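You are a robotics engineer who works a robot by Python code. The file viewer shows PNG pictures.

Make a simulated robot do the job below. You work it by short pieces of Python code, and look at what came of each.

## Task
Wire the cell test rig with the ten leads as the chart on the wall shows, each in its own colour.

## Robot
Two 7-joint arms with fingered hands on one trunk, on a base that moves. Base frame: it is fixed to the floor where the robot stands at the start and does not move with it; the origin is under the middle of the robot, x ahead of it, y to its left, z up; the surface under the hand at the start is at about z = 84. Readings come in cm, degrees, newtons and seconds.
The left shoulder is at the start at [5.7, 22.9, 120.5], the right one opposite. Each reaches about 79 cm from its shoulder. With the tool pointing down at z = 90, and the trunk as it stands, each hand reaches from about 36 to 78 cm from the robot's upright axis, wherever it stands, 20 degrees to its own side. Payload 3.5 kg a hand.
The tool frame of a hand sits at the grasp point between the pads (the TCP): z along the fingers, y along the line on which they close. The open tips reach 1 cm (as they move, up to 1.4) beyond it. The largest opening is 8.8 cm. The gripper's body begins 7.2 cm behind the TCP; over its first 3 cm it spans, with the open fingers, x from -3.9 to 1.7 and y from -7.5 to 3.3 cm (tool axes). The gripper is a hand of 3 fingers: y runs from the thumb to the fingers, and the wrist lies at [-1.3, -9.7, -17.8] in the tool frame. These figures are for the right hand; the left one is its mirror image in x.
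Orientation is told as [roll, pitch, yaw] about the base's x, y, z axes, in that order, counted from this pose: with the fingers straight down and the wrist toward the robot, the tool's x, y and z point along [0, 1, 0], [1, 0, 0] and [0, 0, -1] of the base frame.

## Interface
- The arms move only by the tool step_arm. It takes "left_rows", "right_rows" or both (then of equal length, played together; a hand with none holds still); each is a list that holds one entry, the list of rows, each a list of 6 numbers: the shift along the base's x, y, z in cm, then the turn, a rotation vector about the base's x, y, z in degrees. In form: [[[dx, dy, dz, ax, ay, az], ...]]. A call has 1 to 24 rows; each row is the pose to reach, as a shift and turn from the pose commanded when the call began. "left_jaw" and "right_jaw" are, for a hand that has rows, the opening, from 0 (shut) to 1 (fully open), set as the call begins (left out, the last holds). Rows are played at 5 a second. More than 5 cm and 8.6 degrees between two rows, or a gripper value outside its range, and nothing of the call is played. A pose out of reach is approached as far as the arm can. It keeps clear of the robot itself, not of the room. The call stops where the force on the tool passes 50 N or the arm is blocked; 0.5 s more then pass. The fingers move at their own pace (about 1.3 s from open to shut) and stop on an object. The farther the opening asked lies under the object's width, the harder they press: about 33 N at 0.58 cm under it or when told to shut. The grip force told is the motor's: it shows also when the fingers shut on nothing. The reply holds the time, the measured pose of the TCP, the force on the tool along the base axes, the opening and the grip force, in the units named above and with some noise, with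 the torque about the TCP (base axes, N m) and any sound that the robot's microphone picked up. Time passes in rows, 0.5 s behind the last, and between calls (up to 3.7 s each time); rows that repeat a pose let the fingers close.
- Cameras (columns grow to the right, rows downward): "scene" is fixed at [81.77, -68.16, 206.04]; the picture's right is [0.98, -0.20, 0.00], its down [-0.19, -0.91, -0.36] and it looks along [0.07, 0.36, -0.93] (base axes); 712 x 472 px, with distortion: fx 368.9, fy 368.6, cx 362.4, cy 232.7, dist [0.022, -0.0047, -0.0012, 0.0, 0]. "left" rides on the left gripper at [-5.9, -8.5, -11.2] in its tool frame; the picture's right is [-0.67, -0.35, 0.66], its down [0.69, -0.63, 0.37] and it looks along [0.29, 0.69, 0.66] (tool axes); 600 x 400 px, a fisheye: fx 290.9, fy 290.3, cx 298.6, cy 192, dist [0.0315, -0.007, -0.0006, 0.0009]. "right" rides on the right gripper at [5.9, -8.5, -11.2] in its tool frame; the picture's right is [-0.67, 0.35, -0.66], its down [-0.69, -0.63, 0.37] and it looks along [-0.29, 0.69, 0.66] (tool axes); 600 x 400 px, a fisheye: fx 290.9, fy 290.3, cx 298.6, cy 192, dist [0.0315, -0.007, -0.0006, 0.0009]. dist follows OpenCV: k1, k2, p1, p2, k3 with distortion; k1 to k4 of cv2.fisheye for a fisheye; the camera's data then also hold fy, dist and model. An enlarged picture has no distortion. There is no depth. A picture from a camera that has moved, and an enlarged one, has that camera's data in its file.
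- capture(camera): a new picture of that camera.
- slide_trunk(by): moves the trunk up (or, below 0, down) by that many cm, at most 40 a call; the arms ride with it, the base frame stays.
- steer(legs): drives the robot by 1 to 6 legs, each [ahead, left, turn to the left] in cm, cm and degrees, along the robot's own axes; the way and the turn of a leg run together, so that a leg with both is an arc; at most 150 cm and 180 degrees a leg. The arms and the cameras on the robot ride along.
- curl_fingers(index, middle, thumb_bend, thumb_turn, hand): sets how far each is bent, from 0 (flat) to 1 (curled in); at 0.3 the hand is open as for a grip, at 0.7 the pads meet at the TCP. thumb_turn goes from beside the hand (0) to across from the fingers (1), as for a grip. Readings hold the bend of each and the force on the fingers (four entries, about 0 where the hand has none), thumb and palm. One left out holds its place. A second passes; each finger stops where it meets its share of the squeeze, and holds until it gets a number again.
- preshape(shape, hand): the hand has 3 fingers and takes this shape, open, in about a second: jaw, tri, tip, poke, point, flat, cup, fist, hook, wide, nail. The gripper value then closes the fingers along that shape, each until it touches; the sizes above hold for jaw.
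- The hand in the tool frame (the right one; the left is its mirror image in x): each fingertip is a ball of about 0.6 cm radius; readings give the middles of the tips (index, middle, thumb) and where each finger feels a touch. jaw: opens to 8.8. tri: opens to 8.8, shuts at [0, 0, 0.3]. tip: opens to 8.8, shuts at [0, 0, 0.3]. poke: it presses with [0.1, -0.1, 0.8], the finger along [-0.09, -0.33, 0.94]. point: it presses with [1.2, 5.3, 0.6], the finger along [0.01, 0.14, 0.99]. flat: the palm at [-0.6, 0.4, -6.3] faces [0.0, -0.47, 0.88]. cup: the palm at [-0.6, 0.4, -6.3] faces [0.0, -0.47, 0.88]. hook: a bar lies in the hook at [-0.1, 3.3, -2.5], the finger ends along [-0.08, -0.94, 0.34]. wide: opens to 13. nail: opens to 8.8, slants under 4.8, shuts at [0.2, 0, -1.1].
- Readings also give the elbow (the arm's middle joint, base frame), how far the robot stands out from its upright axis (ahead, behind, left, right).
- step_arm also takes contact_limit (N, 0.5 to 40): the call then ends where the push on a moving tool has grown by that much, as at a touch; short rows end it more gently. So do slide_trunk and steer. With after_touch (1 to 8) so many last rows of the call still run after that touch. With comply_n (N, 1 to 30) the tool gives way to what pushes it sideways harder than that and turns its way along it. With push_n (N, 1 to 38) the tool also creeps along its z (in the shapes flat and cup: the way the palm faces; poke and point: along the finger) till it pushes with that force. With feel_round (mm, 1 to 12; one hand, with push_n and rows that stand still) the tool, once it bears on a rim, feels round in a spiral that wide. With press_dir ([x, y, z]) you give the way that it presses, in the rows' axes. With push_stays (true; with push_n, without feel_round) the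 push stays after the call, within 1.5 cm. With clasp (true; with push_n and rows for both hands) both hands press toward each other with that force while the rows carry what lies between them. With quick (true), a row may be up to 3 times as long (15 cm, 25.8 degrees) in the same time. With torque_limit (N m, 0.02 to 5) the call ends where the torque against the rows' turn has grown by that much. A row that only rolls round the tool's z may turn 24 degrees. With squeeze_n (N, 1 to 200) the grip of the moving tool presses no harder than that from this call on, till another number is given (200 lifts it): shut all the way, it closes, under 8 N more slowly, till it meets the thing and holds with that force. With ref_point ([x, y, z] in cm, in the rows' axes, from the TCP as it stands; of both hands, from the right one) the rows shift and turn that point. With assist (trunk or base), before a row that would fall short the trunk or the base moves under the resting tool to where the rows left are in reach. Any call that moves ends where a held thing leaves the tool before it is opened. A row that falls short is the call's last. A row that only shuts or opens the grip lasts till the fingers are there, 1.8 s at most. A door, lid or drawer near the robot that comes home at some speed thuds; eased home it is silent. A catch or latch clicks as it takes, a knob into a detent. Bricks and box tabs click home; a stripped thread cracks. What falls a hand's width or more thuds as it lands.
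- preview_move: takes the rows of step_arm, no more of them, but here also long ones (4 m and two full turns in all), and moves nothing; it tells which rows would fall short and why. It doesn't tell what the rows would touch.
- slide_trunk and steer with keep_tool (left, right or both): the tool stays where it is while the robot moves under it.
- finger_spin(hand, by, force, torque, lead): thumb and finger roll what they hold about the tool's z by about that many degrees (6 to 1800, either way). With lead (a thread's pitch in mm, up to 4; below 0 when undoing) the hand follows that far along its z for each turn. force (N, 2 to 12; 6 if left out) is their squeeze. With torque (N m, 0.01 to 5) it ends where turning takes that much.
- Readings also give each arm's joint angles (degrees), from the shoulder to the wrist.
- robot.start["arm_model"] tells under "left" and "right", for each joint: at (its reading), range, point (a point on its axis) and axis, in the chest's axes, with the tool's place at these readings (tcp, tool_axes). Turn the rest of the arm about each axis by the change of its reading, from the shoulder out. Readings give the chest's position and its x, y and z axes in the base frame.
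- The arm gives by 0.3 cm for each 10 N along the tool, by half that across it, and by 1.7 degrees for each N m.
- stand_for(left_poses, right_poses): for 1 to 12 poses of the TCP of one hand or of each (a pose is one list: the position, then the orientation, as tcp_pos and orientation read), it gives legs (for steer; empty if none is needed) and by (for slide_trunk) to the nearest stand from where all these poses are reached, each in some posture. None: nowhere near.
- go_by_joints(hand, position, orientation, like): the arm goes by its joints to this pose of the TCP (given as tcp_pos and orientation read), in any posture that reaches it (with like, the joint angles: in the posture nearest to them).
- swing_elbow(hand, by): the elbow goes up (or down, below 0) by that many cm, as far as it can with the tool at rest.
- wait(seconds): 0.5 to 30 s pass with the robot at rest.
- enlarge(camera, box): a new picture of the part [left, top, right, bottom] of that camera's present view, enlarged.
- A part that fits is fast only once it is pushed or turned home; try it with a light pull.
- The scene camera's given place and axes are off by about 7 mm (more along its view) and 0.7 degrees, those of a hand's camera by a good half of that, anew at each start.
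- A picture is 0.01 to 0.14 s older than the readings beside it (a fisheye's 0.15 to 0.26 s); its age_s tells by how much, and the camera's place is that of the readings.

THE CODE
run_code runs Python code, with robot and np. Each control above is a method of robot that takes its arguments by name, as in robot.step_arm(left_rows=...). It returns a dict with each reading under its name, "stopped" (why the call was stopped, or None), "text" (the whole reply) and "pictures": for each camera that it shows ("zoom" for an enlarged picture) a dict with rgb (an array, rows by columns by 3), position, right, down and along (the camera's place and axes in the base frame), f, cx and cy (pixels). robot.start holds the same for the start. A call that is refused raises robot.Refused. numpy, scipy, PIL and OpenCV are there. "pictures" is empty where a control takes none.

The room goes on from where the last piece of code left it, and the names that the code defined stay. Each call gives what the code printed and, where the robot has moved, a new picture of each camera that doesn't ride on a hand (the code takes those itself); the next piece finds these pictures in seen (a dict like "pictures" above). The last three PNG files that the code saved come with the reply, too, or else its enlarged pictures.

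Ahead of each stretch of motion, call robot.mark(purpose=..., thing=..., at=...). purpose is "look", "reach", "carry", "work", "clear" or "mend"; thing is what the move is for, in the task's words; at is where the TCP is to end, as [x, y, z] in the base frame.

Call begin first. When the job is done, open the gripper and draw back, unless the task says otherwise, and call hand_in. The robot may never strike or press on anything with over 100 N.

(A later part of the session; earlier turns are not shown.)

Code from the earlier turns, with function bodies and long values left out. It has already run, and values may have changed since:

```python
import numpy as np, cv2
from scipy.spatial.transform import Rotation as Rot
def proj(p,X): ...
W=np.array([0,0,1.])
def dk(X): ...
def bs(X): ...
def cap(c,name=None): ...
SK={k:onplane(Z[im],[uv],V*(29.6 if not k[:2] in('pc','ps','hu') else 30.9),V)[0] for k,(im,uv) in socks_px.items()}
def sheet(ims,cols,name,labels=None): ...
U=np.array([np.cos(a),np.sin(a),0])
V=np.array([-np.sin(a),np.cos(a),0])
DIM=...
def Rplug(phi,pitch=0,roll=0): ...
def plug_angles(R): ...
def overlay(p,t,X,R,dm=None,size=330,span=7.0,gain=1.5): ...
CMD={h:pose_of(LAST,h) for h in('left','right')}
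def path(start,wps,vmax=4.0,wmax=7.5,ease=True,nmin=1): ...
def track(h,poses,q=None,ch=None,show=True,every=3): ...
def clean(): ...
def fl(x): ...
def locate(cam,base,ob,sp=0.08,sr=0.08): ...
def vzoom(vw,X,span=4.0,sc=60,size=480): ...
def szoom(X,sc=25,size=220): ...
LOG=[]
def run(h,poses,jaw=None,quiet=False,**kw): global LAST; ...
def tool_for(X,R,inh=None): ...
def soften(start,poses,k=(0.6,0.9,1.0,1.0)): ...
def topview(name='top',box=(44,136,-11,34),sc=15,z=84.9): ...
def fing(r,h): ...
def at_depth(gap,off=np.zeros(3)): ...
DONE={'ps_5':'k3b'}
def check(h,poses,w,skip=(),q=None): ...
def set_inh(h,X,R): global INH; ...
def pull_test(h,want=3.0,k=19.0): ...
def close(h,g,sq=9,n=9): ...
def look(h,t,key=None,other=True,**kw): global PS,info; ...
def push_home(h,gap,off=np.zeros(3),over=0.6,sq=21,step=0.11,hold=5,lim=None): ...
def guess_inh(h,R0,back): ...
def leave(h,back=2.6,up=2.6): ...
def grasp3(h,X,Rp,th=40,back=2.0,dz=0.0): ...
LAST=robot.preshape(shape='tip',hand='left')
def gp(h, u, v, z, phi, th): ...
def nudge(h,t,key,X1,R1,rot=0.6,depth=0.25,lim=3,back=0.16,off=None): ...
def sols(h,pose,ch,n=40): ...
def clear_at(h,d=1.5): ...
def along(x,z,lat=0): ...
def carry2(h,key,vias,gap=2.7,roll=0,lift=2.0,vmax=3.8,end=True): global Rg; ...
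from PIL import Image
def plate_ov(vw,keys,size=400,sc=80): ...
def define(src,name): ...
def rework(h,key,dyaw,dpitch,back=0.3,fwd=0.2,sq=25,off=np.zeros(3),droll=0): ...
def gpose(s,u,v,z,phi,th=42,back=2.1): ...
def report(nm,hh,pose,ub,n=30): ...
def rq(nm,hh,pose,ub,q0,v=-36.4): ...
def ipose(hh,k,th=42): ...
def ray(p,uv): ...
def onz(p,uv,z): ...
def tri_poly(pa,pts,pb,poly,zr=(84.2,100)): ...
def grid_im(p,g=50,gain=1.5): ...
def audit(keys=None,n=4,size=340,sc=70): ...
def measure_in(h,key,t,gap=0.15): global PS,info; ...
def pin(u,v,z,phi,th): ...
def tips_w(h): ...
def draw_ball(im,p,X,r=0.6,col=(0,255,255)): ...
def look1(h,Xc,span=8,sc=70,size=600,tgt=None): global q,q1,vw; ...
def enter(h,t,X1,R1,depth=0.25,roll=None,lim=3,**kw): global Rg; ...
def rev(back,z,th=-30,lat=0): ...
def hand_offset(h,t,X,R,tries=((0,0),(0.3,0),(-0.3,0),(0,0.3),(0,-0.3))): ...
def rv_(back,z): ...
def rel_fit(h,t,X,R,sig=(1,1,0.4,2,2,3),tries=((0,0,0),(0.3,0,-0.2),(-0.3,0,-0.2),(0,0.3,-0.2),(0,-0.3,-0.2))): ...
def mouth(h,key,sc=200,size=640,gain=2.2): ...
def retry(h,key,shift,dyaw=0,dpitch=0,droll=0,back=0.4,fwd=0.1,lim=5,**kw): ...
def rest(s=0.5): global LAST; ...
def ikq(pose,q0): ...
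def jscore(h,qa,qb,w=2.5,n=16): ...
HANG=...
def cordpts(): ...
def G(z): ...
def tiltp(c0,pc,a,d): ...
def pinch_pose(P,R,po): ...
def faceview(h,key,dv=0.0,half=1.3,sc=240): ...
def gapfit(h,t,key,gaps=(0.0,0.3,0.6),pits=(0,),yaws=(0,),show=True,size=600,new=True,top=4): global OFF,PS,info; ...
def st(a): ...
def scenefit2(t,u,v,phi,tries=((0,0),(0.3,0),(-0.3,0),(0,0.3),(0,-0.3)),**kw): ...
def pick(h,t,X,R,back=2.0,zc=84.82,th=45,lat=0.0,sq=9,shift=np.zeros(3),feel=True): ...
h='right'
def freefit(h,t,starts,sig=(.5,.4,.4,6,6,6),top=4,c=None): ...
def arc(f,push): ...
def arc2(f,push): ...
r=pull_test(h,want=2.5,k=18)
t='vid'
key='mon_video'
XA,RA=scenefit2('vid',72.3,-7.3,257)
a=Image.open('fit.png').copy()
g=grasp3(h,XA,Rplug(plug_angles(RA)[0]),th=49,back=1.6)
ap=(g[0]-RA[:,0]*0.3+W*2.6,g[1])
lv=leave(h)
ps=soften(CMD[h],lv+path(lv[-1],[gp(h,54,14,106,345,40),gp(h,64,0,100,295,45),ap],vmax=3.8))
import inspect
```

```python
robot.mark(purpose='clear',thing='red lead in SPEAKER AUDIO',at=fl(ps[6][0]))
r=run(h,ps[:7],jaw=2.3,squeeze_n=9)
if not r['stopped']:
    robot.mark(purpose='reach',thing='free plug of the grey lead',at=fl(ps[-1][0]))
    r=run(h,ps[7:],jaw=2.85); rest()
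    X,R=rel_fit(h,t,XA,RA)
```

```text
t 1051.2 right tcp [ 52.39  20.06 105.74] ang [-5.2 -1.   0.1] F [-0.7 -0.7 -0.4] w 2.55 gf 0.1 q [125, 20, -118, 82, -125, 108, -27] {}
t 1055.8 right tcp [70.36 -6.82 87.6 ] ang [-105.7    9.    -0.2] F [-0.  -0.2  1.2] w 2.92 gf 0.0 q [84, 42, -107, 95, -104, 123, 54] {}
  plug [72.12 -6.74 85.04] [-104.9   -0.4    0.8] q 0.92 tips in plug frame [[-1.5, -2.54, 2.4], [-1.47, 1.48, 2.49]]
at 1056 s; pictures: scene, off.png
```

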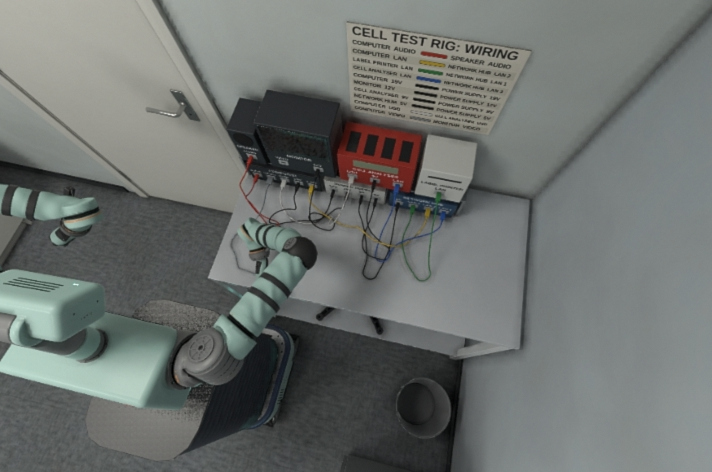

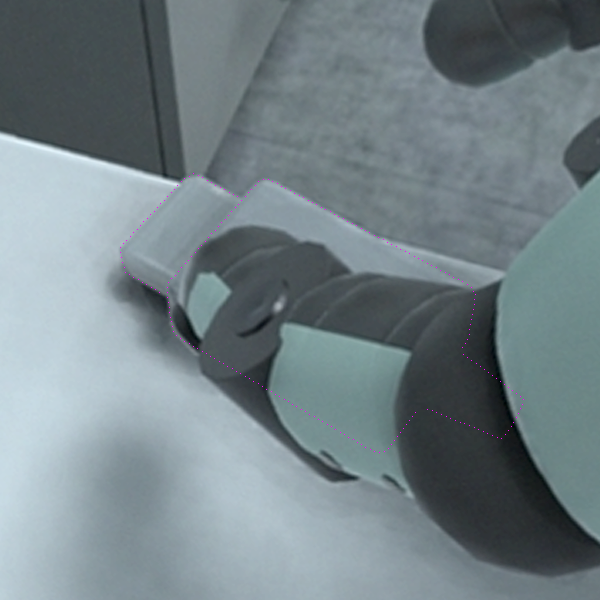

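```python
vw=locate(h,cap(h),[]); d=(X-vw['pos']); d/=np.linalg.norm(d); print(dk(vw['pos']),dk(d))
Xc=X+d*((84.72-X[2])/d[2]); print(dk(Xc), dk(XA))
X2,R2=rel_fit(h,t,Xc,R,sig=(1,1,0.03,2,1,1))
print(tips_w(h), dk(tips_w(h)))
p=szoom(XA,sc=40,size=480)
sheet([overlay(p,t,XA,RA,size=480,gain=1.1), overlay(vzoom(vw,X2-R2[:,0]*1.5,span=12,sc=60,size=720),t,X2,R2,size=720,span=12)],2,'fit'); clean()
```

```text
[67.88  2.14 98.82] [ 0.25 -0.52 -0.81]
[72.22 -6.95 84.72] [72.43 -7.29 84.72]
  plug [72.29 -7.12 84.52] [-104.7   -0.4    0.7] q 0.74 tips in plug frame [[-1.77, -2.21, 2.91], [-1.73, 1.81, 3.0]]
[[ 59.71 -37.64  87.41]
 [ 62.31 -34.57  87.56]] [[70.03 -8.85 87.41]
 [71.09 -4.97 87.56]]
at 1056 s; pictures: off.png, fit.png
```

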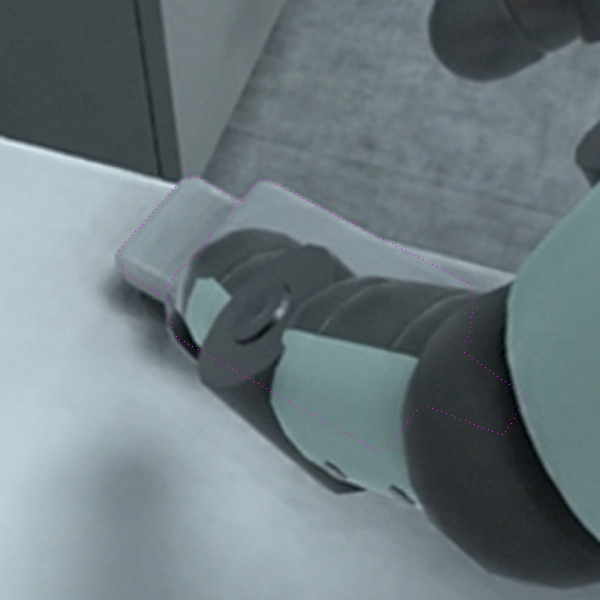

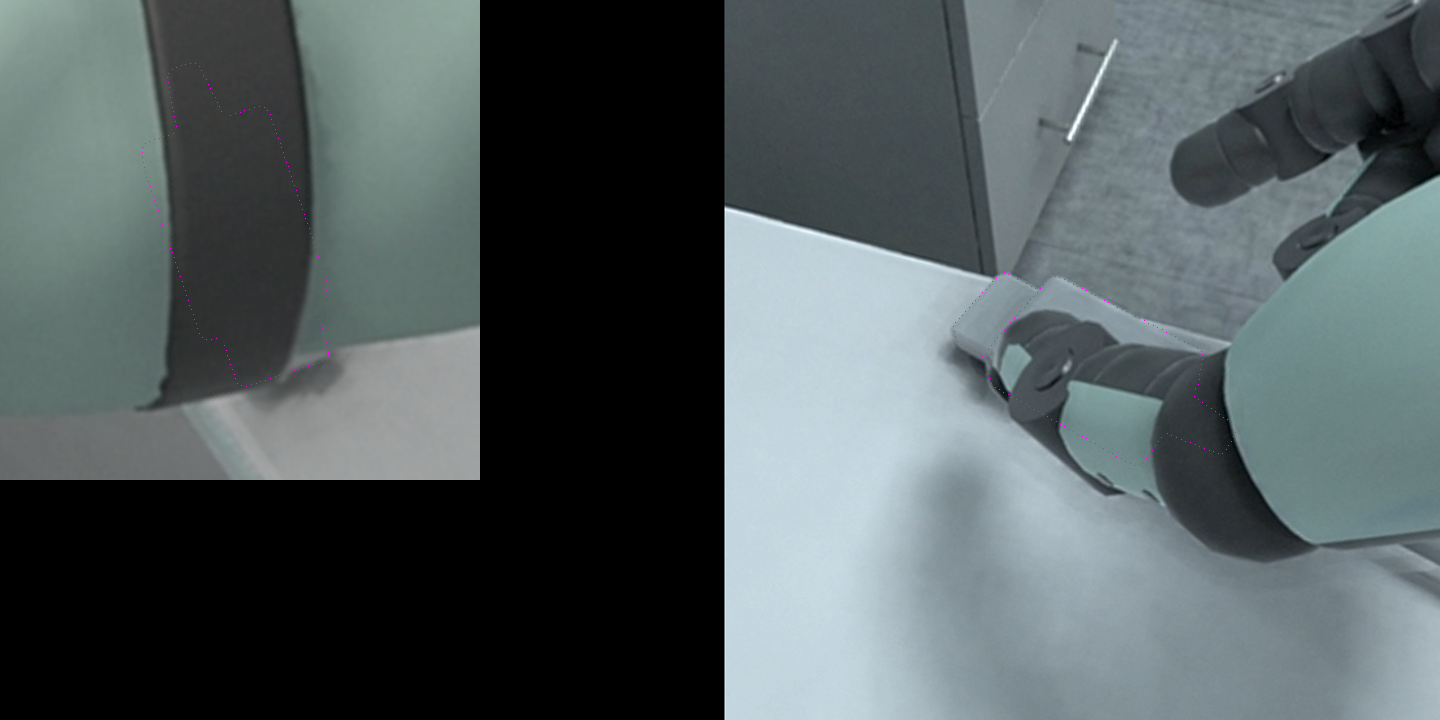

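```python
p=vzoom(vw,Xc-R[:,0]*1.5,span=14,sc=60,size=840)
us=np.arange(68,80,0.02); vs=np.arange(-4,-11,-0.02); uu,vv=np.meshgrid(us,vs)
Xs=bs(np.c_[uu.ravel(),vv.ravel(),np.full(uu.size,84.2)]); uv=proj(p,Xs).astype(np.float32)
im=cv2.remap(p['rgb'],uv[:,0].reshape(uu.shape),uv[:,1].reshape(uu.shape),cv2.INTER_CUBIC).copy()
for v_ in np.arange(-10,-4,1): 
    y=int((-4-v_)/0.02); cv2.line(im,(0,y),(20,y),(255,0,255),1); cv2.line(im,(580,y),(599,y),(255,0,255),1); cv2.putText(im,str(v_),(540,y+4),0,0.4,(255,0,255),1)
for u_ in (75.5,76.5,77.5):
    col=im[:,int((u_-68)/0.02)].astype(float).mean(1); gr=np.diff(col); j=np.argmin(gr); print(u_,round(vs[j],2),gr[j])
sheet([cv2.resize(im,None,fx=1.5,fy=1.5)],1,'fit'); clean()
print(LAST[h+'_fingertips'])
```

```text
75.5 -8.18 -27.666666666666664
76.5 -8.16 -31.333333333333343
77.5 -8.16 -33.0
[[-0.01, 2.03, 0.27], [-0.76, -0.26, -4.01], [0.09, -1.99, 0.14]]
at 1056 s; pictures: fit.png
```

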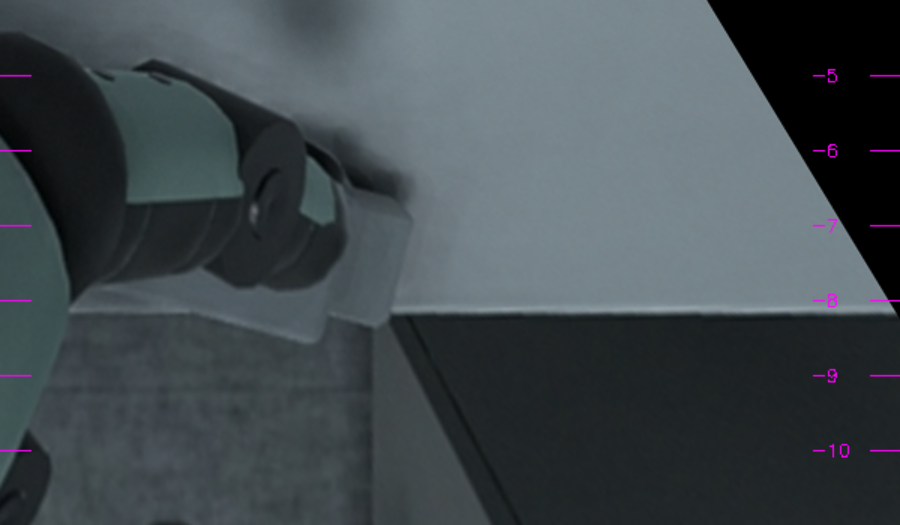

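```python
Xp=Xc+bs([0.03,-0.05,0])
robot.mark(purpose='reach',thing='free plug of the grey lead',at=fl(g[0]))
Rf=pick(h,t,Xp,R,back=1.65,zc=84.8,th=49)
X3,R3=rel_fit(h,t,Xp,R,sig=(1,1,0.05,2,1,1))
```

```text
t 1058.9 right tcp [70.44 -6.58 84.84] ang [-105.3    9.2   -0.3] F [ 0.3 -0.4  2.9] w 2.77 gf 0.1 q [82, 39, -109, 91, -105, 122, 53] {}
  !! stopped/off stopped in row 8 (right hand): the force on the tool changed by as much as was asked; the commanded pose now lies on the row's line, as far along as the tool got 0.15 0.6
   tips in plug frame [[-1.68, -2.09, -0.05], [-1.57, 1.96, -0.02]] z [84.67 84.7 ]
  plug [72.62 -7.32 84.51] [-105.1   -0.1    1.1] q 0.46 tips in plug frame [[-2.11, -1.88, 0.18], [-2.02, 2.17, 0.14]]
at 1059 s; pictures: scene, off.png
```

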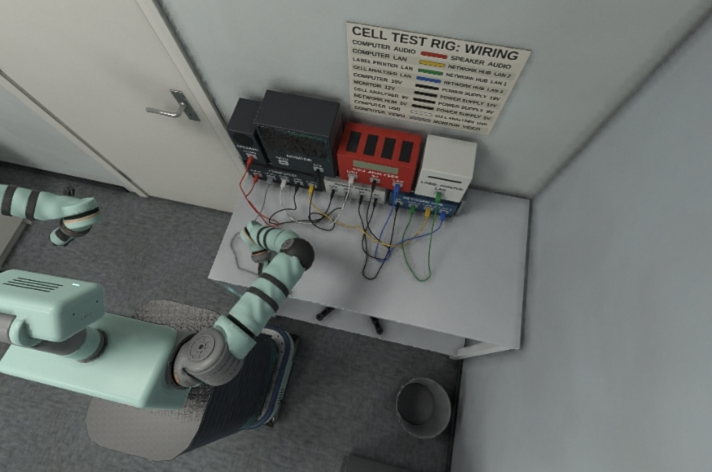

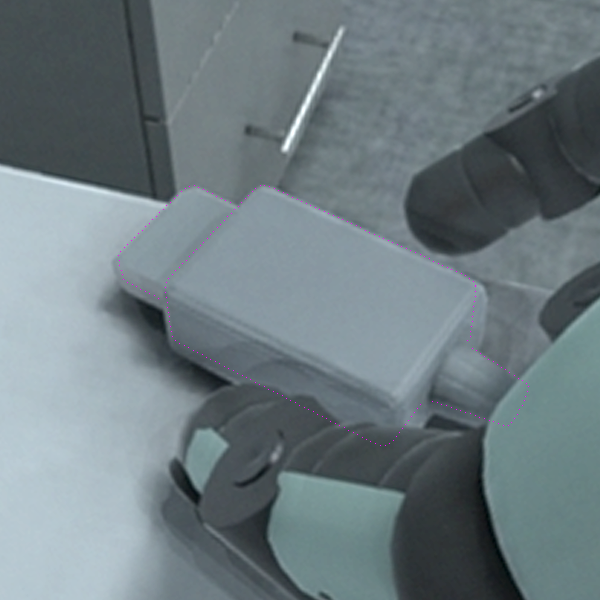

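```python
rest()
X3,R3=rel_fit(h,t,Xp+W*0.1,R,sig=(1,1,0.5,2,2,3),tries=((0,0,0),(0,0.2,0.3),(-0.3,0.2,0.3),(0.3,-0.2,-0.3),(-0.3,0,0.2),(0.2,0,0)))
print(dk(LAST[h+'_mean force']))
```

```text
plug [72.43 -6.8  85.03] [-105.5   -0.3   -0.4] q 0.71 tips in plug frame [[-1.75, -2.35, -0.39], [-1.72, 1.78, -0.37]]
[-0.09 -0.78  2.24]
at 1059 s; pictures: scene, off.png
```

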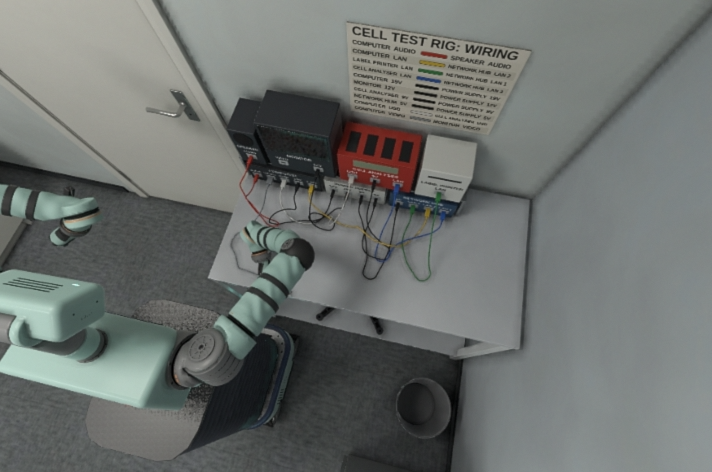

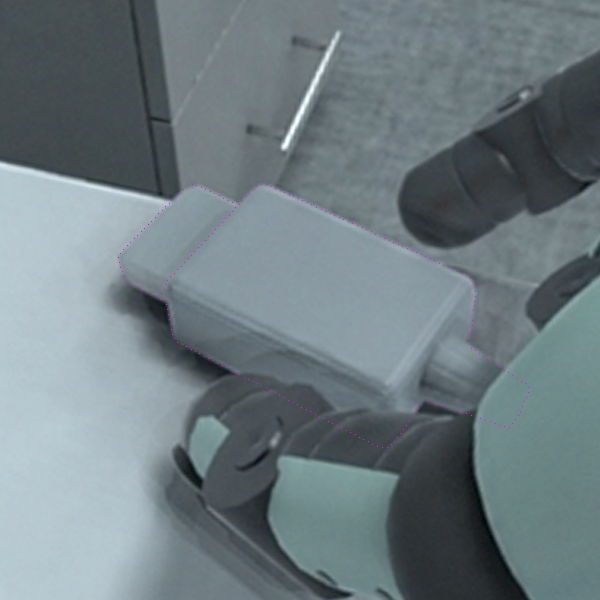

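```python
robot.mark(purpose='reach',thing='free plug of the grey lead',at=fl(CMD[h][0]))
c=CMD[h]; g=(c[0]+W*0.08+Rf[:,1]*0.08,c[1])
r=close(h,g,sq=9.5,n=7); print(dk(r.get(h+'_mean force',[0,0,0])))
robot.mark(purpose='carry',thing='grey plug to MONITOR VIDEO',at=fl(SK[key]-V*4.4))
r=run(h,[(g[0]+W*x,g[1]) for x in (0.1,0.4,0.8,1.2,1.4)]); fing(r,h); rest()
INH=guess_inh(h,Rf,1.7)
Xi=CMD[h][0]+CMD[h][1]@INH[0]
X4,R4=rel_fit(h,t,Xi,Rf,sig=(1,1,0.5,4,8,4),tries=((0,0,0),(0,0.2,0.3),(-0.3,0.2,0.3),(0.3,-0.2,-0.3),(-0.3,0,0.2),(0.2,0,0)))
```

```text
t 1061.0 right tcp [70.55 -6.62 84.96] ang [-105.4    9.3   -0.4] F [-0.6 -0.6 -0.3] w 1.48 gf 4.2 q [82, 39, -109, 91, -105, 122, 53] {}
   tips [[0.04, 1.52, 0.38], [-0.81, -0.3, -4.44], [0.1, -1.4, 0.34]] ff [3.7, 0.1, 0.0, 0.1, 4.6, 0.0] touch [[0.1, 1.11, 0.41], None, [-0.01, -0.97, 0.39]] bend [0.61, 0.97, 0.64, 1.0]
[-0.11  0.25  1.13]
t 1062.3 right tcp [70.42 -6.52 86.38] ang [-105.4    9.3   -0.4] F [ 0.6 -0.3 -0.2] w 1.44 gf 4.3 q [83, 40, -108, 93, -104, 123, 53] {}
   tips [[0.04, 1.52, 0.38], [-0.71, -0.29, -4.69], [0.1, -1.4, 0.34]] ff [3.6, 0.0, 0.1, 0.0, 3.6, 0.0] touch [[-0.02, 1.09, 0.33], None, [0.06, -0.93, 0.31]] bend [0.61, 0.98, 0.64, 1.0]
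  plug [72.16 -6.93 86.15] [-103.2    0.5    0.2] q 0.66 tips in plug frame [[-1.52, -1.53, 0.03], [-1.4, 1.39, 0.07]]
at 1063 s; pictures: scene, off.png
```

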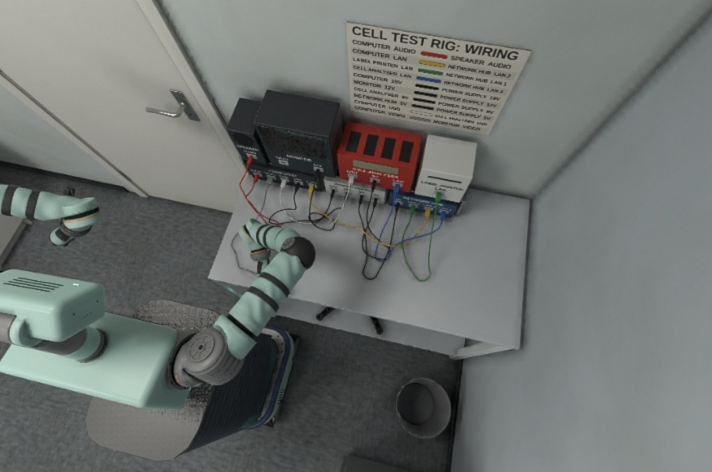

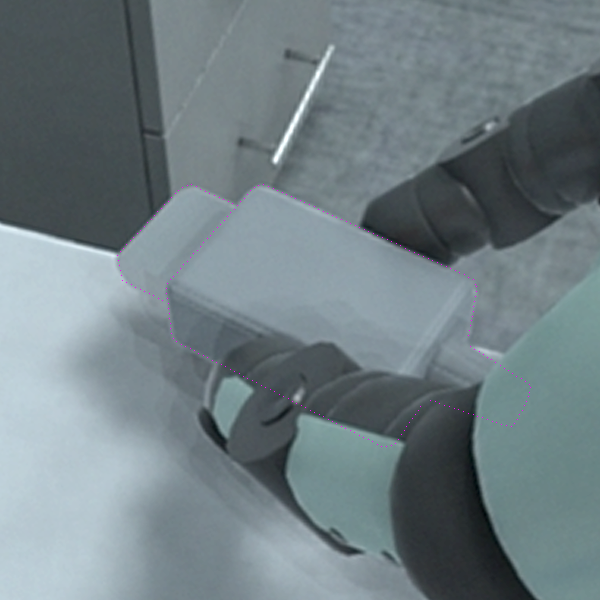

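```python
for r_ in LOG:
    for hh in ('left','right'):
        if hh+'_gripper_width' in r_ and 1.2<r_[hh+'_gripper_width']<1.75 and r_.get(hh+'_grip_force',r_.get(hh+'_grip force',0))>1.5:
            print(r_.get('time',r_.get('t')),hh,dk(np.array(r_[hh+'_tcp_pos'])),r_[hh+'_orientation'],r_[hh+'_gripper_width'],r_.get(hh+'_grip_force',r_.get(hh+'_grip force')),r_[hh+'_fingertips'][0],r_[hh+'_fingertips'][2],r_.get(hh+'_touch'),dk(r_[hh+'_wrist_force']))
print([k for k in LAST.keys()])
```

```text
['stopped', 'text', 'clock', 'left_tcp_pos', 'left_orientation', 'left_wrist_force', 'left_mean force', 'left_moment', 'left_gripper_width', 'left_gripper_force', 'left_shape', 'left_bend', 'left_finger forces', 'left_fingertips', 'left_joint angles', 'left_elbow', 'right_tcp_pos', 'right_orientation', 'right_wrist_force', 'right_mean force', 'right_moment', 'right_gripper_width', 'right_gripper_force', 'right_shape', 'right_bend', 'right_finger forces', 'right_fingertips', 'right_touch', 'right_joint angles', 'right_elbow', 'trunk travel left (down, up)', 'robot x, y, heading', 'stands out', 'chest position', 'chest axes', 'pictures']
at 1063 s; pictures: none, as the robot has not moved
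```

```python
for r_ in LOG:
    for hh in ('left','right'):
        if hh+'_gripper_width' in r_ and 1.1<r_[hh+'_gripper_width']<1.75 and r_[hh+'_gripper_force']>1.5:
            print(r_['clock'],hh,dk(np.array(r_[hh+'_tcp_pos'])),r_[hh+'_orientation'],r_[hh+'_gripper_width'],r_[hh+'_gripper_force'],r_[hh+'_fingertips'][0],r_[hh+'_fingertips'][2],r_.get(hh+'_touch'),dk(r_[hh+'_wrist_force']))
print(LAST['text'])
```

```text
]
468.1 right [100.57  29.   100.69] [43.3, 0.4, -21.1] 1.24 11.7 [-0.04, 1.34, 0.3] [-0.05, -0.91, 0.13] [[0.0, 0.97, 0.26], None, [-0.08, -0.5, 0.15]] [-0.19 -0.31 -0.1 ]
613.0 right [123.45  22.48  85.05] [43.7, -0.1, -30.2] 1.24 9.4 [0.13, 1.03, 0.28] [-0.01, -1.21, 0.16] [[0.1, 0.64, 0.29], None, [-0.03, -0.8, 0.2]] [ 0.21 -0.45  0.2 ]
615.3 right [114.4   26.52 101.08] [44.0, -0.2, -25.1] 1.15 8.6 [0.13, 1.03, 0.28] [-0.01, -1.21, 0.16] [[0.13, 0.67, 0.25], None, [0.03, -0.73, 0.17]] [-0.22  0.23 -0.1 ]
618.2 right [114.37  28.05 100.79] [44.1, 0.6, -24.7] 1.2 9.2 [0.13, 1.03, 0.28] [-0.01, -1.21, 0.16] [[0.13, 0.78, 0.28], None, [-0.01, -0.82, 0.24]] [-1.11 -1.4  -0.4 ]
619.0 right [114.32  28.22 100.7 ] [44.1, 0.6, -24.7] 1.21 9.2 [0.13, 1.03, 0.28] [-0.01, -1.21, 0.16] [[0.08, 0.66, 0.33], None, [-0.01, -0.86, 0.22]] [ 0.41 -3.01  0.5 ]
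660.2 right [77.9   4.9  84.99] [46.0, 0.3, 127.7] 1.22 6.7 [-0.02, 1.26, 0.34] [0.02, -1.26, 0.22] [[-0.02, 0.93, 0.26], None, [-0.03, -0.92, 0.39]] [0.32 0.26 2.2 ]
664.2 right [85.67  8.38 97.93] [49.0, -0.2, -128.6] 1.2 3.8 [-0.01, 1.28, 0.31] [0.09, -1.24, 0.35] [[0.11, 0.83, 0.28], None, [0.11, -0.79, 0.31]] [ 0.22 -0.01 -0.6 ]
667.9 right [ 85.32  26.71 101.39] [46.1, -0.3, -25.2] 1.13 3.1 [-0.02, 1.22, 0.41] [0.09, -1.24, 0.35] [[0.02, 0.85, 0.4], None, [0.18, -0.81, 0.29]] [-1.05 -0.82 -0.2 ]
670.8 right [ 85.67  27.78 101.07] [30.5, -4.8, -24.8] 1.13 2.8 [-0.02, 1.22, 0.41] [0.09, -1.24, 0.35] [[0.08, 0.85, 0.34], None, [0.01, -0.71, 0.31]] [-0.23 -0.22 -0.6 ]
673.4 right [ 85.59  28.47 101.14] [29.3, -4.5, -24.2] 1.14 3.5 [-0.02, 1.34, 0.37] [0.01, -1.19, 0.26] [[0.0, 0.87, 0.42], None, [0.05, -0.73, 0.28]] [ 0.59 -1.27  0.  ]
675.6 right [ 85.65  28.55 101.16] [29.3, -4.5, -24.2] 1.16 8.4 [0.05, 1.29, 0.24] [0.06, -1.16, 0.26] [[0.16, 0.86, 0.34], None, [0.1, -0.73, 0.32]] [ 0.76 -3.51 -0.1 ]
686.3 right [ 85.59  28.94 100.64] [42.9, -0.2, -21.1] 1.19 9.8 [-0.03, 1.56, 0.25] [0.04, -0.82, 0.19] [[0.01, 1.21, 0.3], None, [0.0, -0.39, 0.26]] [-1.12  1.46  1.8 ]
689.4 right [ 85.15  29.14 100.88] [37.2, 0.3, -27.1] 1.14 20.4 [-0.03, 1.56, 0.25] [-0.04, -0.57, 0.21] [[0.01, 1.31, 0.29], None, [-0.1, -0.32, 0.25]] [ 1.57 -9.97  0.3 ]
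754.0 left [60.26 28.47 87.49] [-50.8, -0.4, 158.2] 1.28 10.5 [-0.05, 0.99, 0.27] [0.06, -1.34, 0.24] [[-0.1, 0.66, 0.27], None, [0.01, -0.87, 0.18]] [-1.41 -0.77 -0.3 ]
755.9 left [60.   28.56 88.21] [-37.3, 0.5, 154.3] 1.22 12.9 [-0.05, 0.99, 0.27] [0.06, -1.34, 0.24] [[0.04, 0.71, 0.33], None, [-0.02, -0.95, 0.1]] [-0.35 -3.03  0.2 ]
846.5 right [128.6   21.01  85.34] [25.2, 0.2, -52.0] 1.33 7.4 [0.04, 1.22, 0.28] [0.02, -1.07, 0.25] [[0.08, 0.91, 0.31], None, [-0.12, -0.66, 0.21]] [ 0.21 -0.45  0.2 ]
850.2 right [124.93  -1.65  87.72] [25.0, -1.3, -99.9] 1.33 6.9 [0.04, 1.22, 0.28] [0.02, -1.07, 0.25] [[0.14, 0.9, 0.3], None, [-0.08, -0.67, 0.15]] [ 0.19  0.31 -0.5 ]
852.7 right [106.22  -4.82  87.68] [25.1, -1.3, -167.2] 1.33 7.5 [0.04, 1.22, 0.28] [0.02, -1.07, 0.25] [[0.1, 0.85, 0.36], None, [-0.12, -0.74, 0.2]] [ 1.26  0.37 -0.2 ]
865.7 right [90.59 -3.48 85.6 ] [25.2, -0.9, -179.8] 1.17 7.4 [0.04, 1.22, 0.28] [0.02, -1.13, 0.36] [[0.11, 0.89, 0.29], None, [-0.05, -0.7, 0.3]] [-0.18  0.14  0.4 ]
867.4 right [90.57 -3.41 85.35] [25.2, -0.9, -179.8] 1.18 7.0 [0.04, 1.22, 0.28] [0.02, -1.13, 0.36] [[0.05, 0.85, 0.3], None, [0.03, -0.74, 0.31]] [-0.5  -0.34  0.5 ]
880.9 left [90.95 -3.88 85.1 ] [-44.8, -0.2, -54.1] 1.29 10.5 [-0.12, 1.31, 0.3] [-0.02, -0.94, 0.16] [[-0.1, 0.89, 0.32], None, [0.04, -0.64, 0.15]] [ 0.45 -0.01  0.4 ]
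883.4 left [82.41 -2.03 90.67] [-44.8, -0.4, -77.3] 1.36 9.7 [-0.12, 1.31, 0.3] [-0.08, -1.01, 0.21] [[-0.08, 0.88, 0.29], None, [-0.09, -0.68, 0.24]] [-0.49  0.1   1.1 ]
888.3 left [72.7  -0.09 91.09] [-45.1, -0.5, -93.4] 1.36 9.6 [-0.12, 1.31, 0.3] [-0.08, -1.01, 0.21] [[-0.12, 0.98, 0.36], None, [-0.12, -0.61, 0.17]] [0.46 0.43 0.2 ]
892.3 left [70.77 14.98 91.36] [-45.0, -0.5, 166.6] 1.21 10.4 [0.01, 1.09, 0.34] [0.07, -1.07, 0.32] [[-0.03, 0.8, 0.33], None, [0.11, -0.75, 0.23]] [ 0.43 -0.68  0.4 ]
897.5 left [70.48 26.27 88.26] [-44.7, -0.4, 154.6] 1.47 10.1 [-0.07, 1.15, 0.31] [-0.09, -1.03, 0.2] [[-0.09, 0.84, 0.3], None, [-0.09, -0.71, 0.25]] [-0.23 -0.22  0.1 ]
900.6 left [70.4  28.33 88.48] [-44.0, 0.6, 152.4] 1.47 10.3 [-0.18, 1.14, 0.27] [-0.01, -1.07, 0.14] [[-0.12, 0.81, 0.37], None, [-0.02, -0.67, 0.19]] [-0.92 -2.75 -0.7 ]
909.1 left [70.56 29.53 88.34] [-43.9, 0.6, 152.5] 1.28 21.8 [-0.11, 1.12, 0.15] [-0.03, -1.03, 0.2] [[-0.07, 0.81, 0.21], None, [0.0, -0.63, 0.24]] [  0.22 -13.25   2.2 ]
910.4 left [70.61 29.29 88.32] [-43.9, 0.6, 152.5] 1.28 21.9 [-0.11, 1.12, 0.15] [-0.2, -1.0, 0.19] [[-0.11, 0.79, 0.19], None, [-0.15, -0.62, 0.18]] [ 1.06  2.92 -0.5 ]
966.4 right [80.91 -3.78 84.99] [45.0, -0.1, -126.6] 1.58 3.3 [0.01, 1.43, 0.33] [-0.01, -1.41, 0.25] [[-0.04, 1.01, 0.38], None, [-0.08, -1.07, 0.43]] [ 0.53 -0.19  1.4 ]
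972.3 right [54.67 26.82 88.36] [45.1, -0.1, -25.0] 1.67 4.0 [0.01, 1.43, 0.33] [-0.01, -1.5, 0.3] [[0.01, 0.95, 0.26], None, [0.04, -1.05, 0.34]] [ 0.13 -0.05 -0.4 ]
975.5 right [54.89 28.21 88.49] [44.9, 0.0, -23.2] 1.6 8.3 [0.01, 1.43, 0.33] [-0.01, -1.41, 0.17] [[-0.03, 0.99, 0.25], None, [0.07, -1.03, 0.17]] [ 0.21 -3.76  0.3 ]
986.4 right [55.66 28.74 87.44] [51.1, -6.3, -12.5] 1.61 6.6 [0.09, 1.24, 0.4] [0.01, -1.48, 0.23] [[0.12, 0.99, 0.32], None, [-0.07, -1.0, 0.17]] [ 0.08 -0.4   0.5 ]
988.4 right [54.86 28.09 88.09] [36.2, 3.3, -28.2] 1.62 6.5 [0.03, 1.19, 0.27] [0.16, -1.61, 0.21] [[0.02, 1.03, 0.31], None, [0.12, -1.09, 0.18]] [ 0.42  0.53 -0.5 ]
991.4 right [54.85 28.76 88.09] [34.6, 2.3, -27.9] 1.49 7.3 [0.03, 1.19, 0.27] [-0.04, -1.42, 0.36] [[0.04, 1.06, 0.32], None, [0.04, -0.92, 0.24]] [ 0.1  -2.82 -0.8 ]
994.0 right [54.87 29.17 88.13] [34.6, 2.3, -27.7] 1.41 13.0 [0.03, 1.19, 0.27] [-0.09, -1.4, 0.27] [[0.02, 0.99, 0.38], None, [-0.17, -1.01, 0.28]] [  1.11 -10.41  -0.5 ]
997.3 right [54.91 29.75 88.21] [34.6, 2.4, -27.8] 1.31 20.2 [0.03, 1.19, 0.27] [-0.01, -1.33, 0.2] [[-0.01, 1.07, 0.33], None, [0.04, -0.81, 0.16]] [  0.38 -15.94  -0.1 ]
998.8 right [54.9  29.42 88.16] [34.7, 2.1, -27.6] 1.25 20.2 [0.1, 1.18, 0.27] [0.25, -1.34, 0.32] [[0.15, 0.85, 0.25], None, [0.37, -1.09, 0.3]] [-2.43  1.18 -0.5 ]
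1061.0 right [70.55 -6.62 84.96] [49.3, -0.4, -130.5] 1.48 4.2 [0.04, 1.52, 0.38] [0.1, -1.4, 0.34] [[0.1, 1.11, 0.41], None, [-0.01, -0.97, 0.39]] [-0.6  -0.61 -0.3 ]
1062.3 right [70.42 -6.52 86.38] [49.3, -0.4, -130.5] 1.44 4.3 [0.04, 1.52, 0.38] [0.1, -1.4, 0.34] [[-0.02, 1.09, 0.33], None, [0.06, -0.93, 0.31]] [ 0.57 -0.28 -0.2 ]
clock: 1062.8
left_tcp_pos: [8.52, -13.21, 106.27]
left_orientation: [-25.1, 0.3, -150.6]
left_wrist_force: [0.2, -0.8, 0.7]
left_mean force: [-0.06, 0.05, 0.13]
left_moment: [0.01, 0.02, 0.01]
left_gripper_width: 2.34
left_gripper_force: 0.0
left_shape: tip
left_bend: [0.58, 0.93, 0.59, 1.0]
left_finger forces: [0.0, 0.0, 0.1, 0.1, 0.0, 0.0]
left_fingertips: [[-0.04, 1.86, 0.22], [0.64, -0.26, -3.81], [-0.06, -1.9, 0.35]]
left_joint angles: [134.3, 73.4, -128.3, 140.4, -110.1, 121.2, 4.8]
left_elbow: [-2.75, -14.86, 138.29]
right_tcp_pos: [61.07, -35.7, 86.37]
right_orientation: [49.3, -0.4, -130.5]
right_wrist_force: [-0.3, 0.5, 0.0]
right_mean force: [-0.41, -0.05, 0.29]
right_moment: [-0.03, 0.0, 0.0]
right_gripper_width: 1.44
right_gripper_force: 4.2
right_shape: tip
right_bend: [0.61, 0.98, 0.64, 1.0]
right_finger forces: [3.6, 0.0, 0.0, 0.0, 3.6, 0.1]
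right_fingertips: [[0.04, 1.52, 0.38], [-0.71, -0.29, -4.69], [0.1, -1.4, 0.34]]
right_touch: [[-0.01, 1.09, 0.39], -, [0.08, -0.93, 0.33]]
right_joint angles: [83.0, 40.1, -108.4, 93.0, -104.0, 122.6, 53.3]
right_elbow: [71.22, -36.03, 115.36]
trunk travel left (down, up): [-26.1, 19.3]
robot x, y, heading: [26.17, -52.88, 65.0]
stands out: [49.3, 25.3, 49.8, 41.1]
chest position: [26.33, -52.53, 118.51]
chest axes: [[0.4215, 0.901, -0.103], [-0.9058, 0.4237, -0.0004], [0.0433, 0.0935, 0.9947]]
at 1063 s; pictures: none, as the robot has not moved
```

```python
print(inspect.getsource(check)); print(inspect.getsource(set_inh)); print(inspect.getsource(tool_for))
set_inh(h,X4,R4)
vias=[((70.5,-2,93),275,0,0),((65.5,8,100),315,0,0),((62.6,19,101.5),352,0,0)]
ps=carry2(h,key,vias,gap=2.8,lift=1.0,vmax=3.2)
print(len(ps)); 
print(check(h,ps))
for p in ps[::2]: print(dk(p[0]))
```

```text
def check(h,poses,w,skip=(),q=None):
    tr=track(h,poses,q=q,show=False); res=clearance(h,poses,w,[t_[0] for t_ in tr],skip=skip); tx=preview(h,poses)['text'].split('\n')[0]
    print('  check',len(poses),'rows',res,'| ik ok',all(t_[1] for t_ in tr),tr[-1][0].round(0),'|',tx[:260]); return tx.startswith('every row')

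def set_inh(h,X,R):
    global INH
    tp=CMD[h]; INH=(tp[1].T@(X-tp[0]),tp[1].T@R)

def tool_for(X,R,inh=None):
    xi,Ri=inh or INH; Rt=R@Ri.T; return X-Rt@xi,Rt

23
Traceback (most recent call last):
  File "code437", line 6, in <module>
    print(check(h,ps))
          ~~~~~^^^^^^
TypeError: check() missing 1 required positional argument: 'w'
at 1063 s; pictures: none, as the robot has not moved
```

```python
print(check(h,ps,1.5))
for p in ps[::2]: print(dk(p[0]))
print(dk(SK[key]), dk(SK['pc_video']))
im=topview(robot.capture(camera='scene')['pictures']['scene'],(44,84,-10,33)) if False else None
```

```text
check 23 rows {'dev': (3.66, 'ttip', 22), 'desk': (1.86, 'mpip', 0), 'wall': (17.26, 'ttip', 22), 'plugs': (6.13, 'tmcp:spk_audio', 21), 'cords': (7.1, 'tmcp', 22), 'arm': (15.34, 'wrist', 12)} | ik ok True [ 116.   26. -128.   82. -136.   90.  -13.] | every row is in reach
True
[70.46 -6.5  86.32]
[70.46 -6.5  86.82]
[70.04 -5.38 89.22]
[68.35 -1.27 94.07]
[66.53  1.92 97.25]
[64.81  5.16 99.57]
[ 63.69   8.8  100.69]
[ 62.81  12.78 101.41]
[ 62.32  17.44 101.69]
[ 62.11  23.44 101.36]
[ 62.08  26.54 101.03]
[ 62.08  26.89 100.99]
[ 62.11  31.44 100.8 ] [54.75 31.47 88.22]
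at 1063 s; pictures: scene
```

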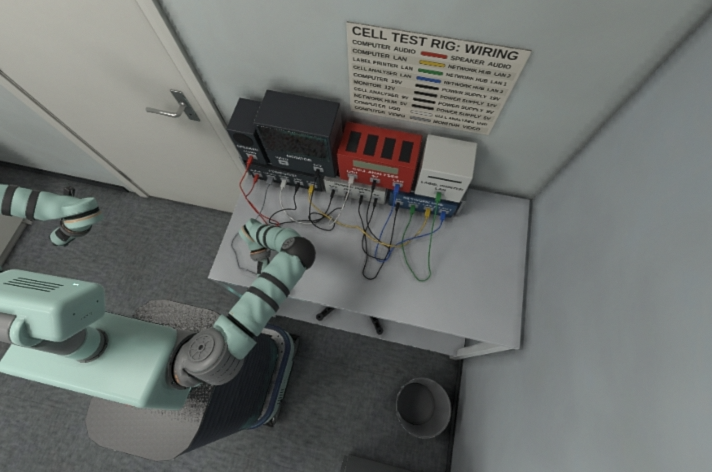

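```python
robot.mark(purpose='carry',thing='grey plug to MONITOR VIDEO',at=fl(ps[-1][0]))
r=run(h,ps); fing(r,h); rest()
res=look(h,t,key,other=False,pit=(-8,0,8,16,24)); print(res if res is None else '')
```

```text
t 1067.7 right tcp [ 62.    26.85 100.92] ang [-2.2  8.7 -0.7] F [ 0.9 -0.  -0.3] w 1.7 gf 4.6 q [117, 27, -127, 84, -138, 92, -13] {}
   tips [[-0.05, 1.42, 0.3], [-0.72, -0.24, -4.77], [0.09, -1.51, 0.29]] ff [3.4, 0.0, 0.0, 0.0, 3.4, 0.1] touch [[0.0, 1.02, 0.35], None, [0.16, -0.97, 0.35]] bend [0.62, 0.99, 0.63, 1.0]
  cams {'right': (124, 0.9, np.float64(0.32))}
  cand 0.77 [-0.09 -2.55  0.35] [-1.4  9.4 -1.1] q 0.65 pinch [-1.8  -0.07 -0.05] 
  cand 0.73 [-0.09 -2.55  0.35] [-1.5  9.3 -1.1] q 0.66 pinch [-1.8  -0.07 -0.05] 
  cand 0.66 [-0.09 -2.56  0.36] [-1.5  9.4 -0.9] q 0.64 pinch [-1.79 -0.07 -0.06]
at 1068 s; pictures: scene, fit.png
```

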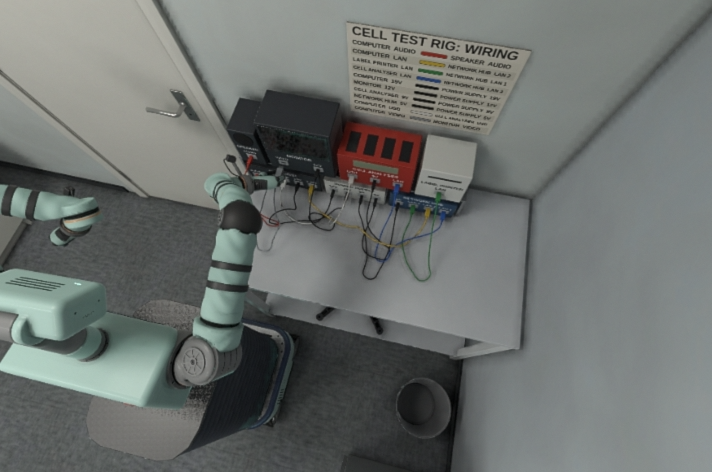

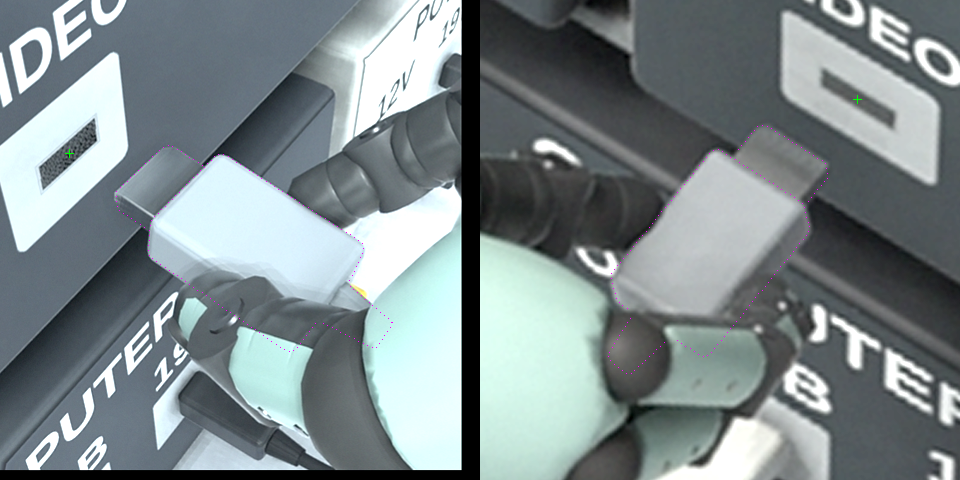

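```python
X1,R1=res[0],res[1]; print(dk(X1-SK[key]),plug_angles(R1))
set_inh(h,X1,R1); Rg=Rplug(0,0,0); tl=DIM[t][3]
ps=soften(CMD[h],path(CMD[h],[at_depth(tl+0.35)],vmax=0.4,wmax=2.2,ease=False))
print(check(h,ps,1.5))
robot.mark(purpose='work',thing='grey plug into MONITOR VIDEO',at=fl(at_depth(0)[0]))
r=run(h,ps,contact_limit=3); fing(r,h); rest()
res=look(h,t,key,other=False,pit=(-4,0,5,10))
```

```text
[-0.09 -2.55  0.35] [-1.46  9.25 -1.13]
  check 8 rows {'dev': (2.41, 'itip', 7), 'desk': (16.61, 'tip2', 0), 'wall': (16.01, 'itip', 7), 'plugs': (6.12, 'tmcp:spk_audio', 0), 'cords': (7.1, 'tmcp', 0), 'arm': (23.68, 'wrist', 0)} | ik ok True [ 114.   29. -123.   76. -131.   90.  -29.] | every row is in reach
True
t 1070.1 right tcp [ 62.28  28.22 100.94] ang [-0.8 -0.4  0.5] F [-0.1 -0.8 -0.3] w 1.66 gf 4.0 q [116, 29, -124, 77, -130, 89, -27] {}
   tips [[-0.05, 1.42, 0.3], [-0.67, -0.2, -4.7], [0.09, -1.51, 0.29]] ff [3.4, 0.0, 0.1, 0.0, 3.4, 0.0] touch [[0.0, 0.96, 0.26], None, [0.09, -0.95, 0.27]] bend [0.62, 0.99, 0.63, 1.0]
  cams {'right': (129, 1.0, np.float64(0.2))}
  cand 0.77 [ 0.08 -1.22  0.11] [-0.3  1.5 -1.4] q 0.59 pinch [-1.83  0.   -0.11] 
  cand 0.73 [ 0.08 -1.22  0.1 ] [-0.5  1.1 -1.5] q 0.61 pinch [-1.82  0.   -0.12] 
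  cand 0.53 [-0.15 -1.34  0.46] [1.1 3.8 3.6] q 0.45 pinch [-1.74 -0.2  -0.38]
at 1071 s; pictures: scene, fit.png
```

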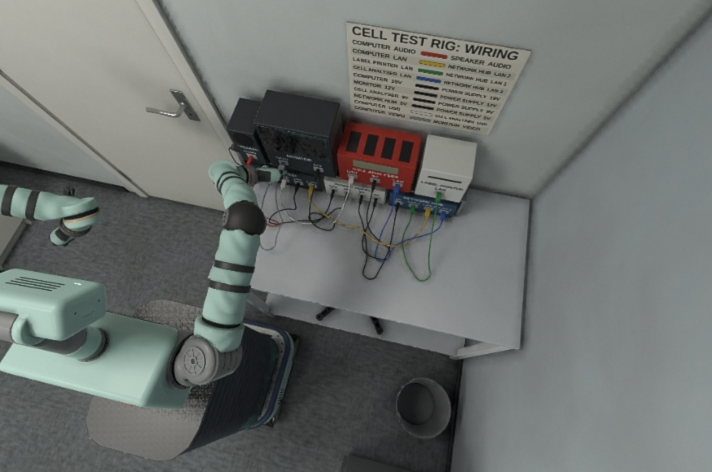

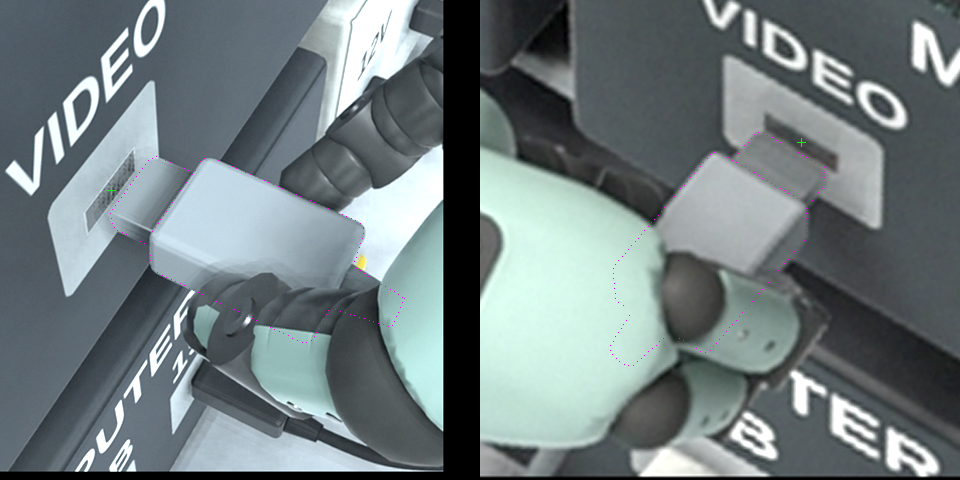

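```python
X1,R1=res[0],res[1]
set_inh(h,X1,R1); Rg=Rplug(0,0,0)
ps=[at_depth(tl+0.27),at_depth(tl+0.2)]+[at_depth(tl+x) for x in np.arange(0.1,-0.36,-0.11)]+[at_depth(tl-0.36)]*3
r=run(h,ps,contact_limit=3); fing(r,h); rest(); print(dk(LAST[h+'_mean force']))
X2,R2=gapfit(h,t,key,gaps=(0.5,0.7,0.9),pits=(0,5))
```

```text
t 1073.3 right tcp [ 62.21  28.85 101.05] ang [-0.1 -1.9  1.9] F [ 0.  -2.2 -0.9] w 1.74 gf 9.2 q [115, 29, -123, 74, -128, 88, -30] {}
  !! stopped/off stopped in row 10 (right hand): the force on the tool changed by as much as was asked; the commanded pose now lies on the row's line, as far along as the tool got 0.16 0.3
   tips [[-0.1, 1.32, 0.26], [-0.73, -0.14, -4.9], [0.1, -1.39, 0.14]] ff [8.4, 0.0, 0.0, 0.1, 8.8, 0.0] touch [[-0.03, 0.98, 0.35], None, [0.15, -0.99, 0.19]] bend [0.63, 1.0, 0.63, 1.0]
[-0.18 -1.73 -0.29]
   [ 0.   -0.71  0.  ] [ 0.9 -1.7 -1.2] 0.67 at mouth [-0.01  0.   -0.02]
   [-0.   -0.71  0.  ] [ 0.9 -1.6 -1.2] 0.66 at mouth [-0.01 -0.   -0.02]
   [-0.   -0.71  0.  ] [ 0.7 -2.1 -1. ] 0.65 at mouth [-0.01  0.   -0.02]
   [-0.   -0.71  0.  ] [ 0.6 -2.2 -1. ] 0.65 at mouth [-0.01  0.   -0.03]
   off [0.23 0.27 0.14] pinch in plug frame [[-1.49, -1.76, -0.02], [-1.43, 1.07, 0.39]]
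at 1074 s; pictures: scene, fit.png
```

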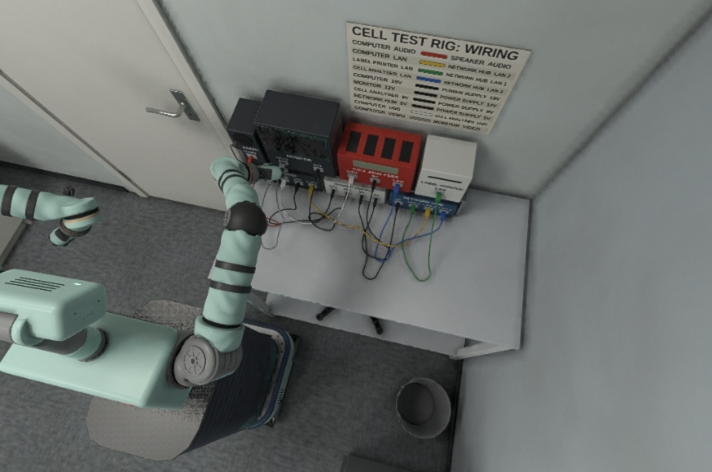

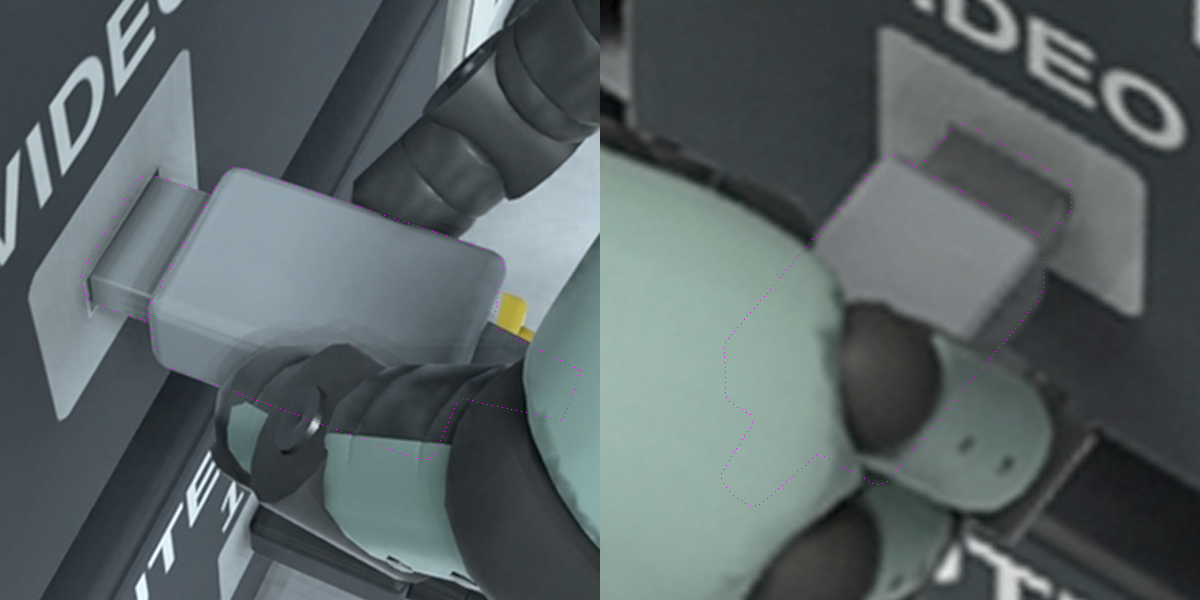

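```python
clear_at(h,1.5)
c0=CMD[h]
ps=[(c0[0]+V*x-W*min(0.12,x*0.4),c0[1]) for x in (0.05,0.14,0.25,0.36,0.47,0.57,0.66,0.7,0.7,0.7)]
r=run(h,ps,jaw=0,squeeze_n=11.5); fing(r,h); print(dk(r.get(h+'_mean force',[0,0,0])))
X2,R2=gapfit(h,t,key,gaps=(0.2,0.4,0.6),pits=(0,5))
```

```text
clear [('itip', np.float64(0.24)), ('ttip', np.float64(0.28)), ('idip', np.float64(0.71)), ('tip2', np.float64(0.82))] (6.48, 'tmcp:spk_audio', 0)
t 1076.0 right tcp [ 62.19  29.19 100.94] ang [-0.2 -1.8  1.8] F [ 1.  -9.3  0.3] w 1.76 gf 11.5 q [114, 28, -123, 72, -128, 87, -31] {}
   tips [[-0.06, 1.46, 0.33], [-0.73, -0.14, -4.9], [-0.02, -1.44, 0.27]] ff [10.8, 0.0, 0.0, 0.0, 10.4, 0.0] touch [[-0.03, 0.97, 0.28], None, [0.06, -0.97, 0.26]] bend [0.63, 1.0, 0.63, 1.0]
[ 0.34 -8.56  0.44]
   [ 0.01 -0.52  0.04] [ 1.4 -3.2 -1.4] 0.77 at mouth [-0.   -0.    0.01]
   [ 0.01 -0.52  0.04] [ 1.4 -3.2 -1.5] 0.76 at mouth [-0.    0.    0.01]
   [ 0.01 -0.51  0.03] [ 2.1 -2.3 -1.3] 0.71 at mouth [-0.01  0.    0.01]
   [ 0.01 -0.51  0.03] [ 2.2 -2.3 -1. ] 0.7 at mouth [-0.01  0.    0.01]
   off [0.06 0.13 0.12] pinch in plug frame [[-1.48, -1.53, -0.24], [-1.41, 1.36, -0.0]]
at 1076 s; pictures: scene, fit.png
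```

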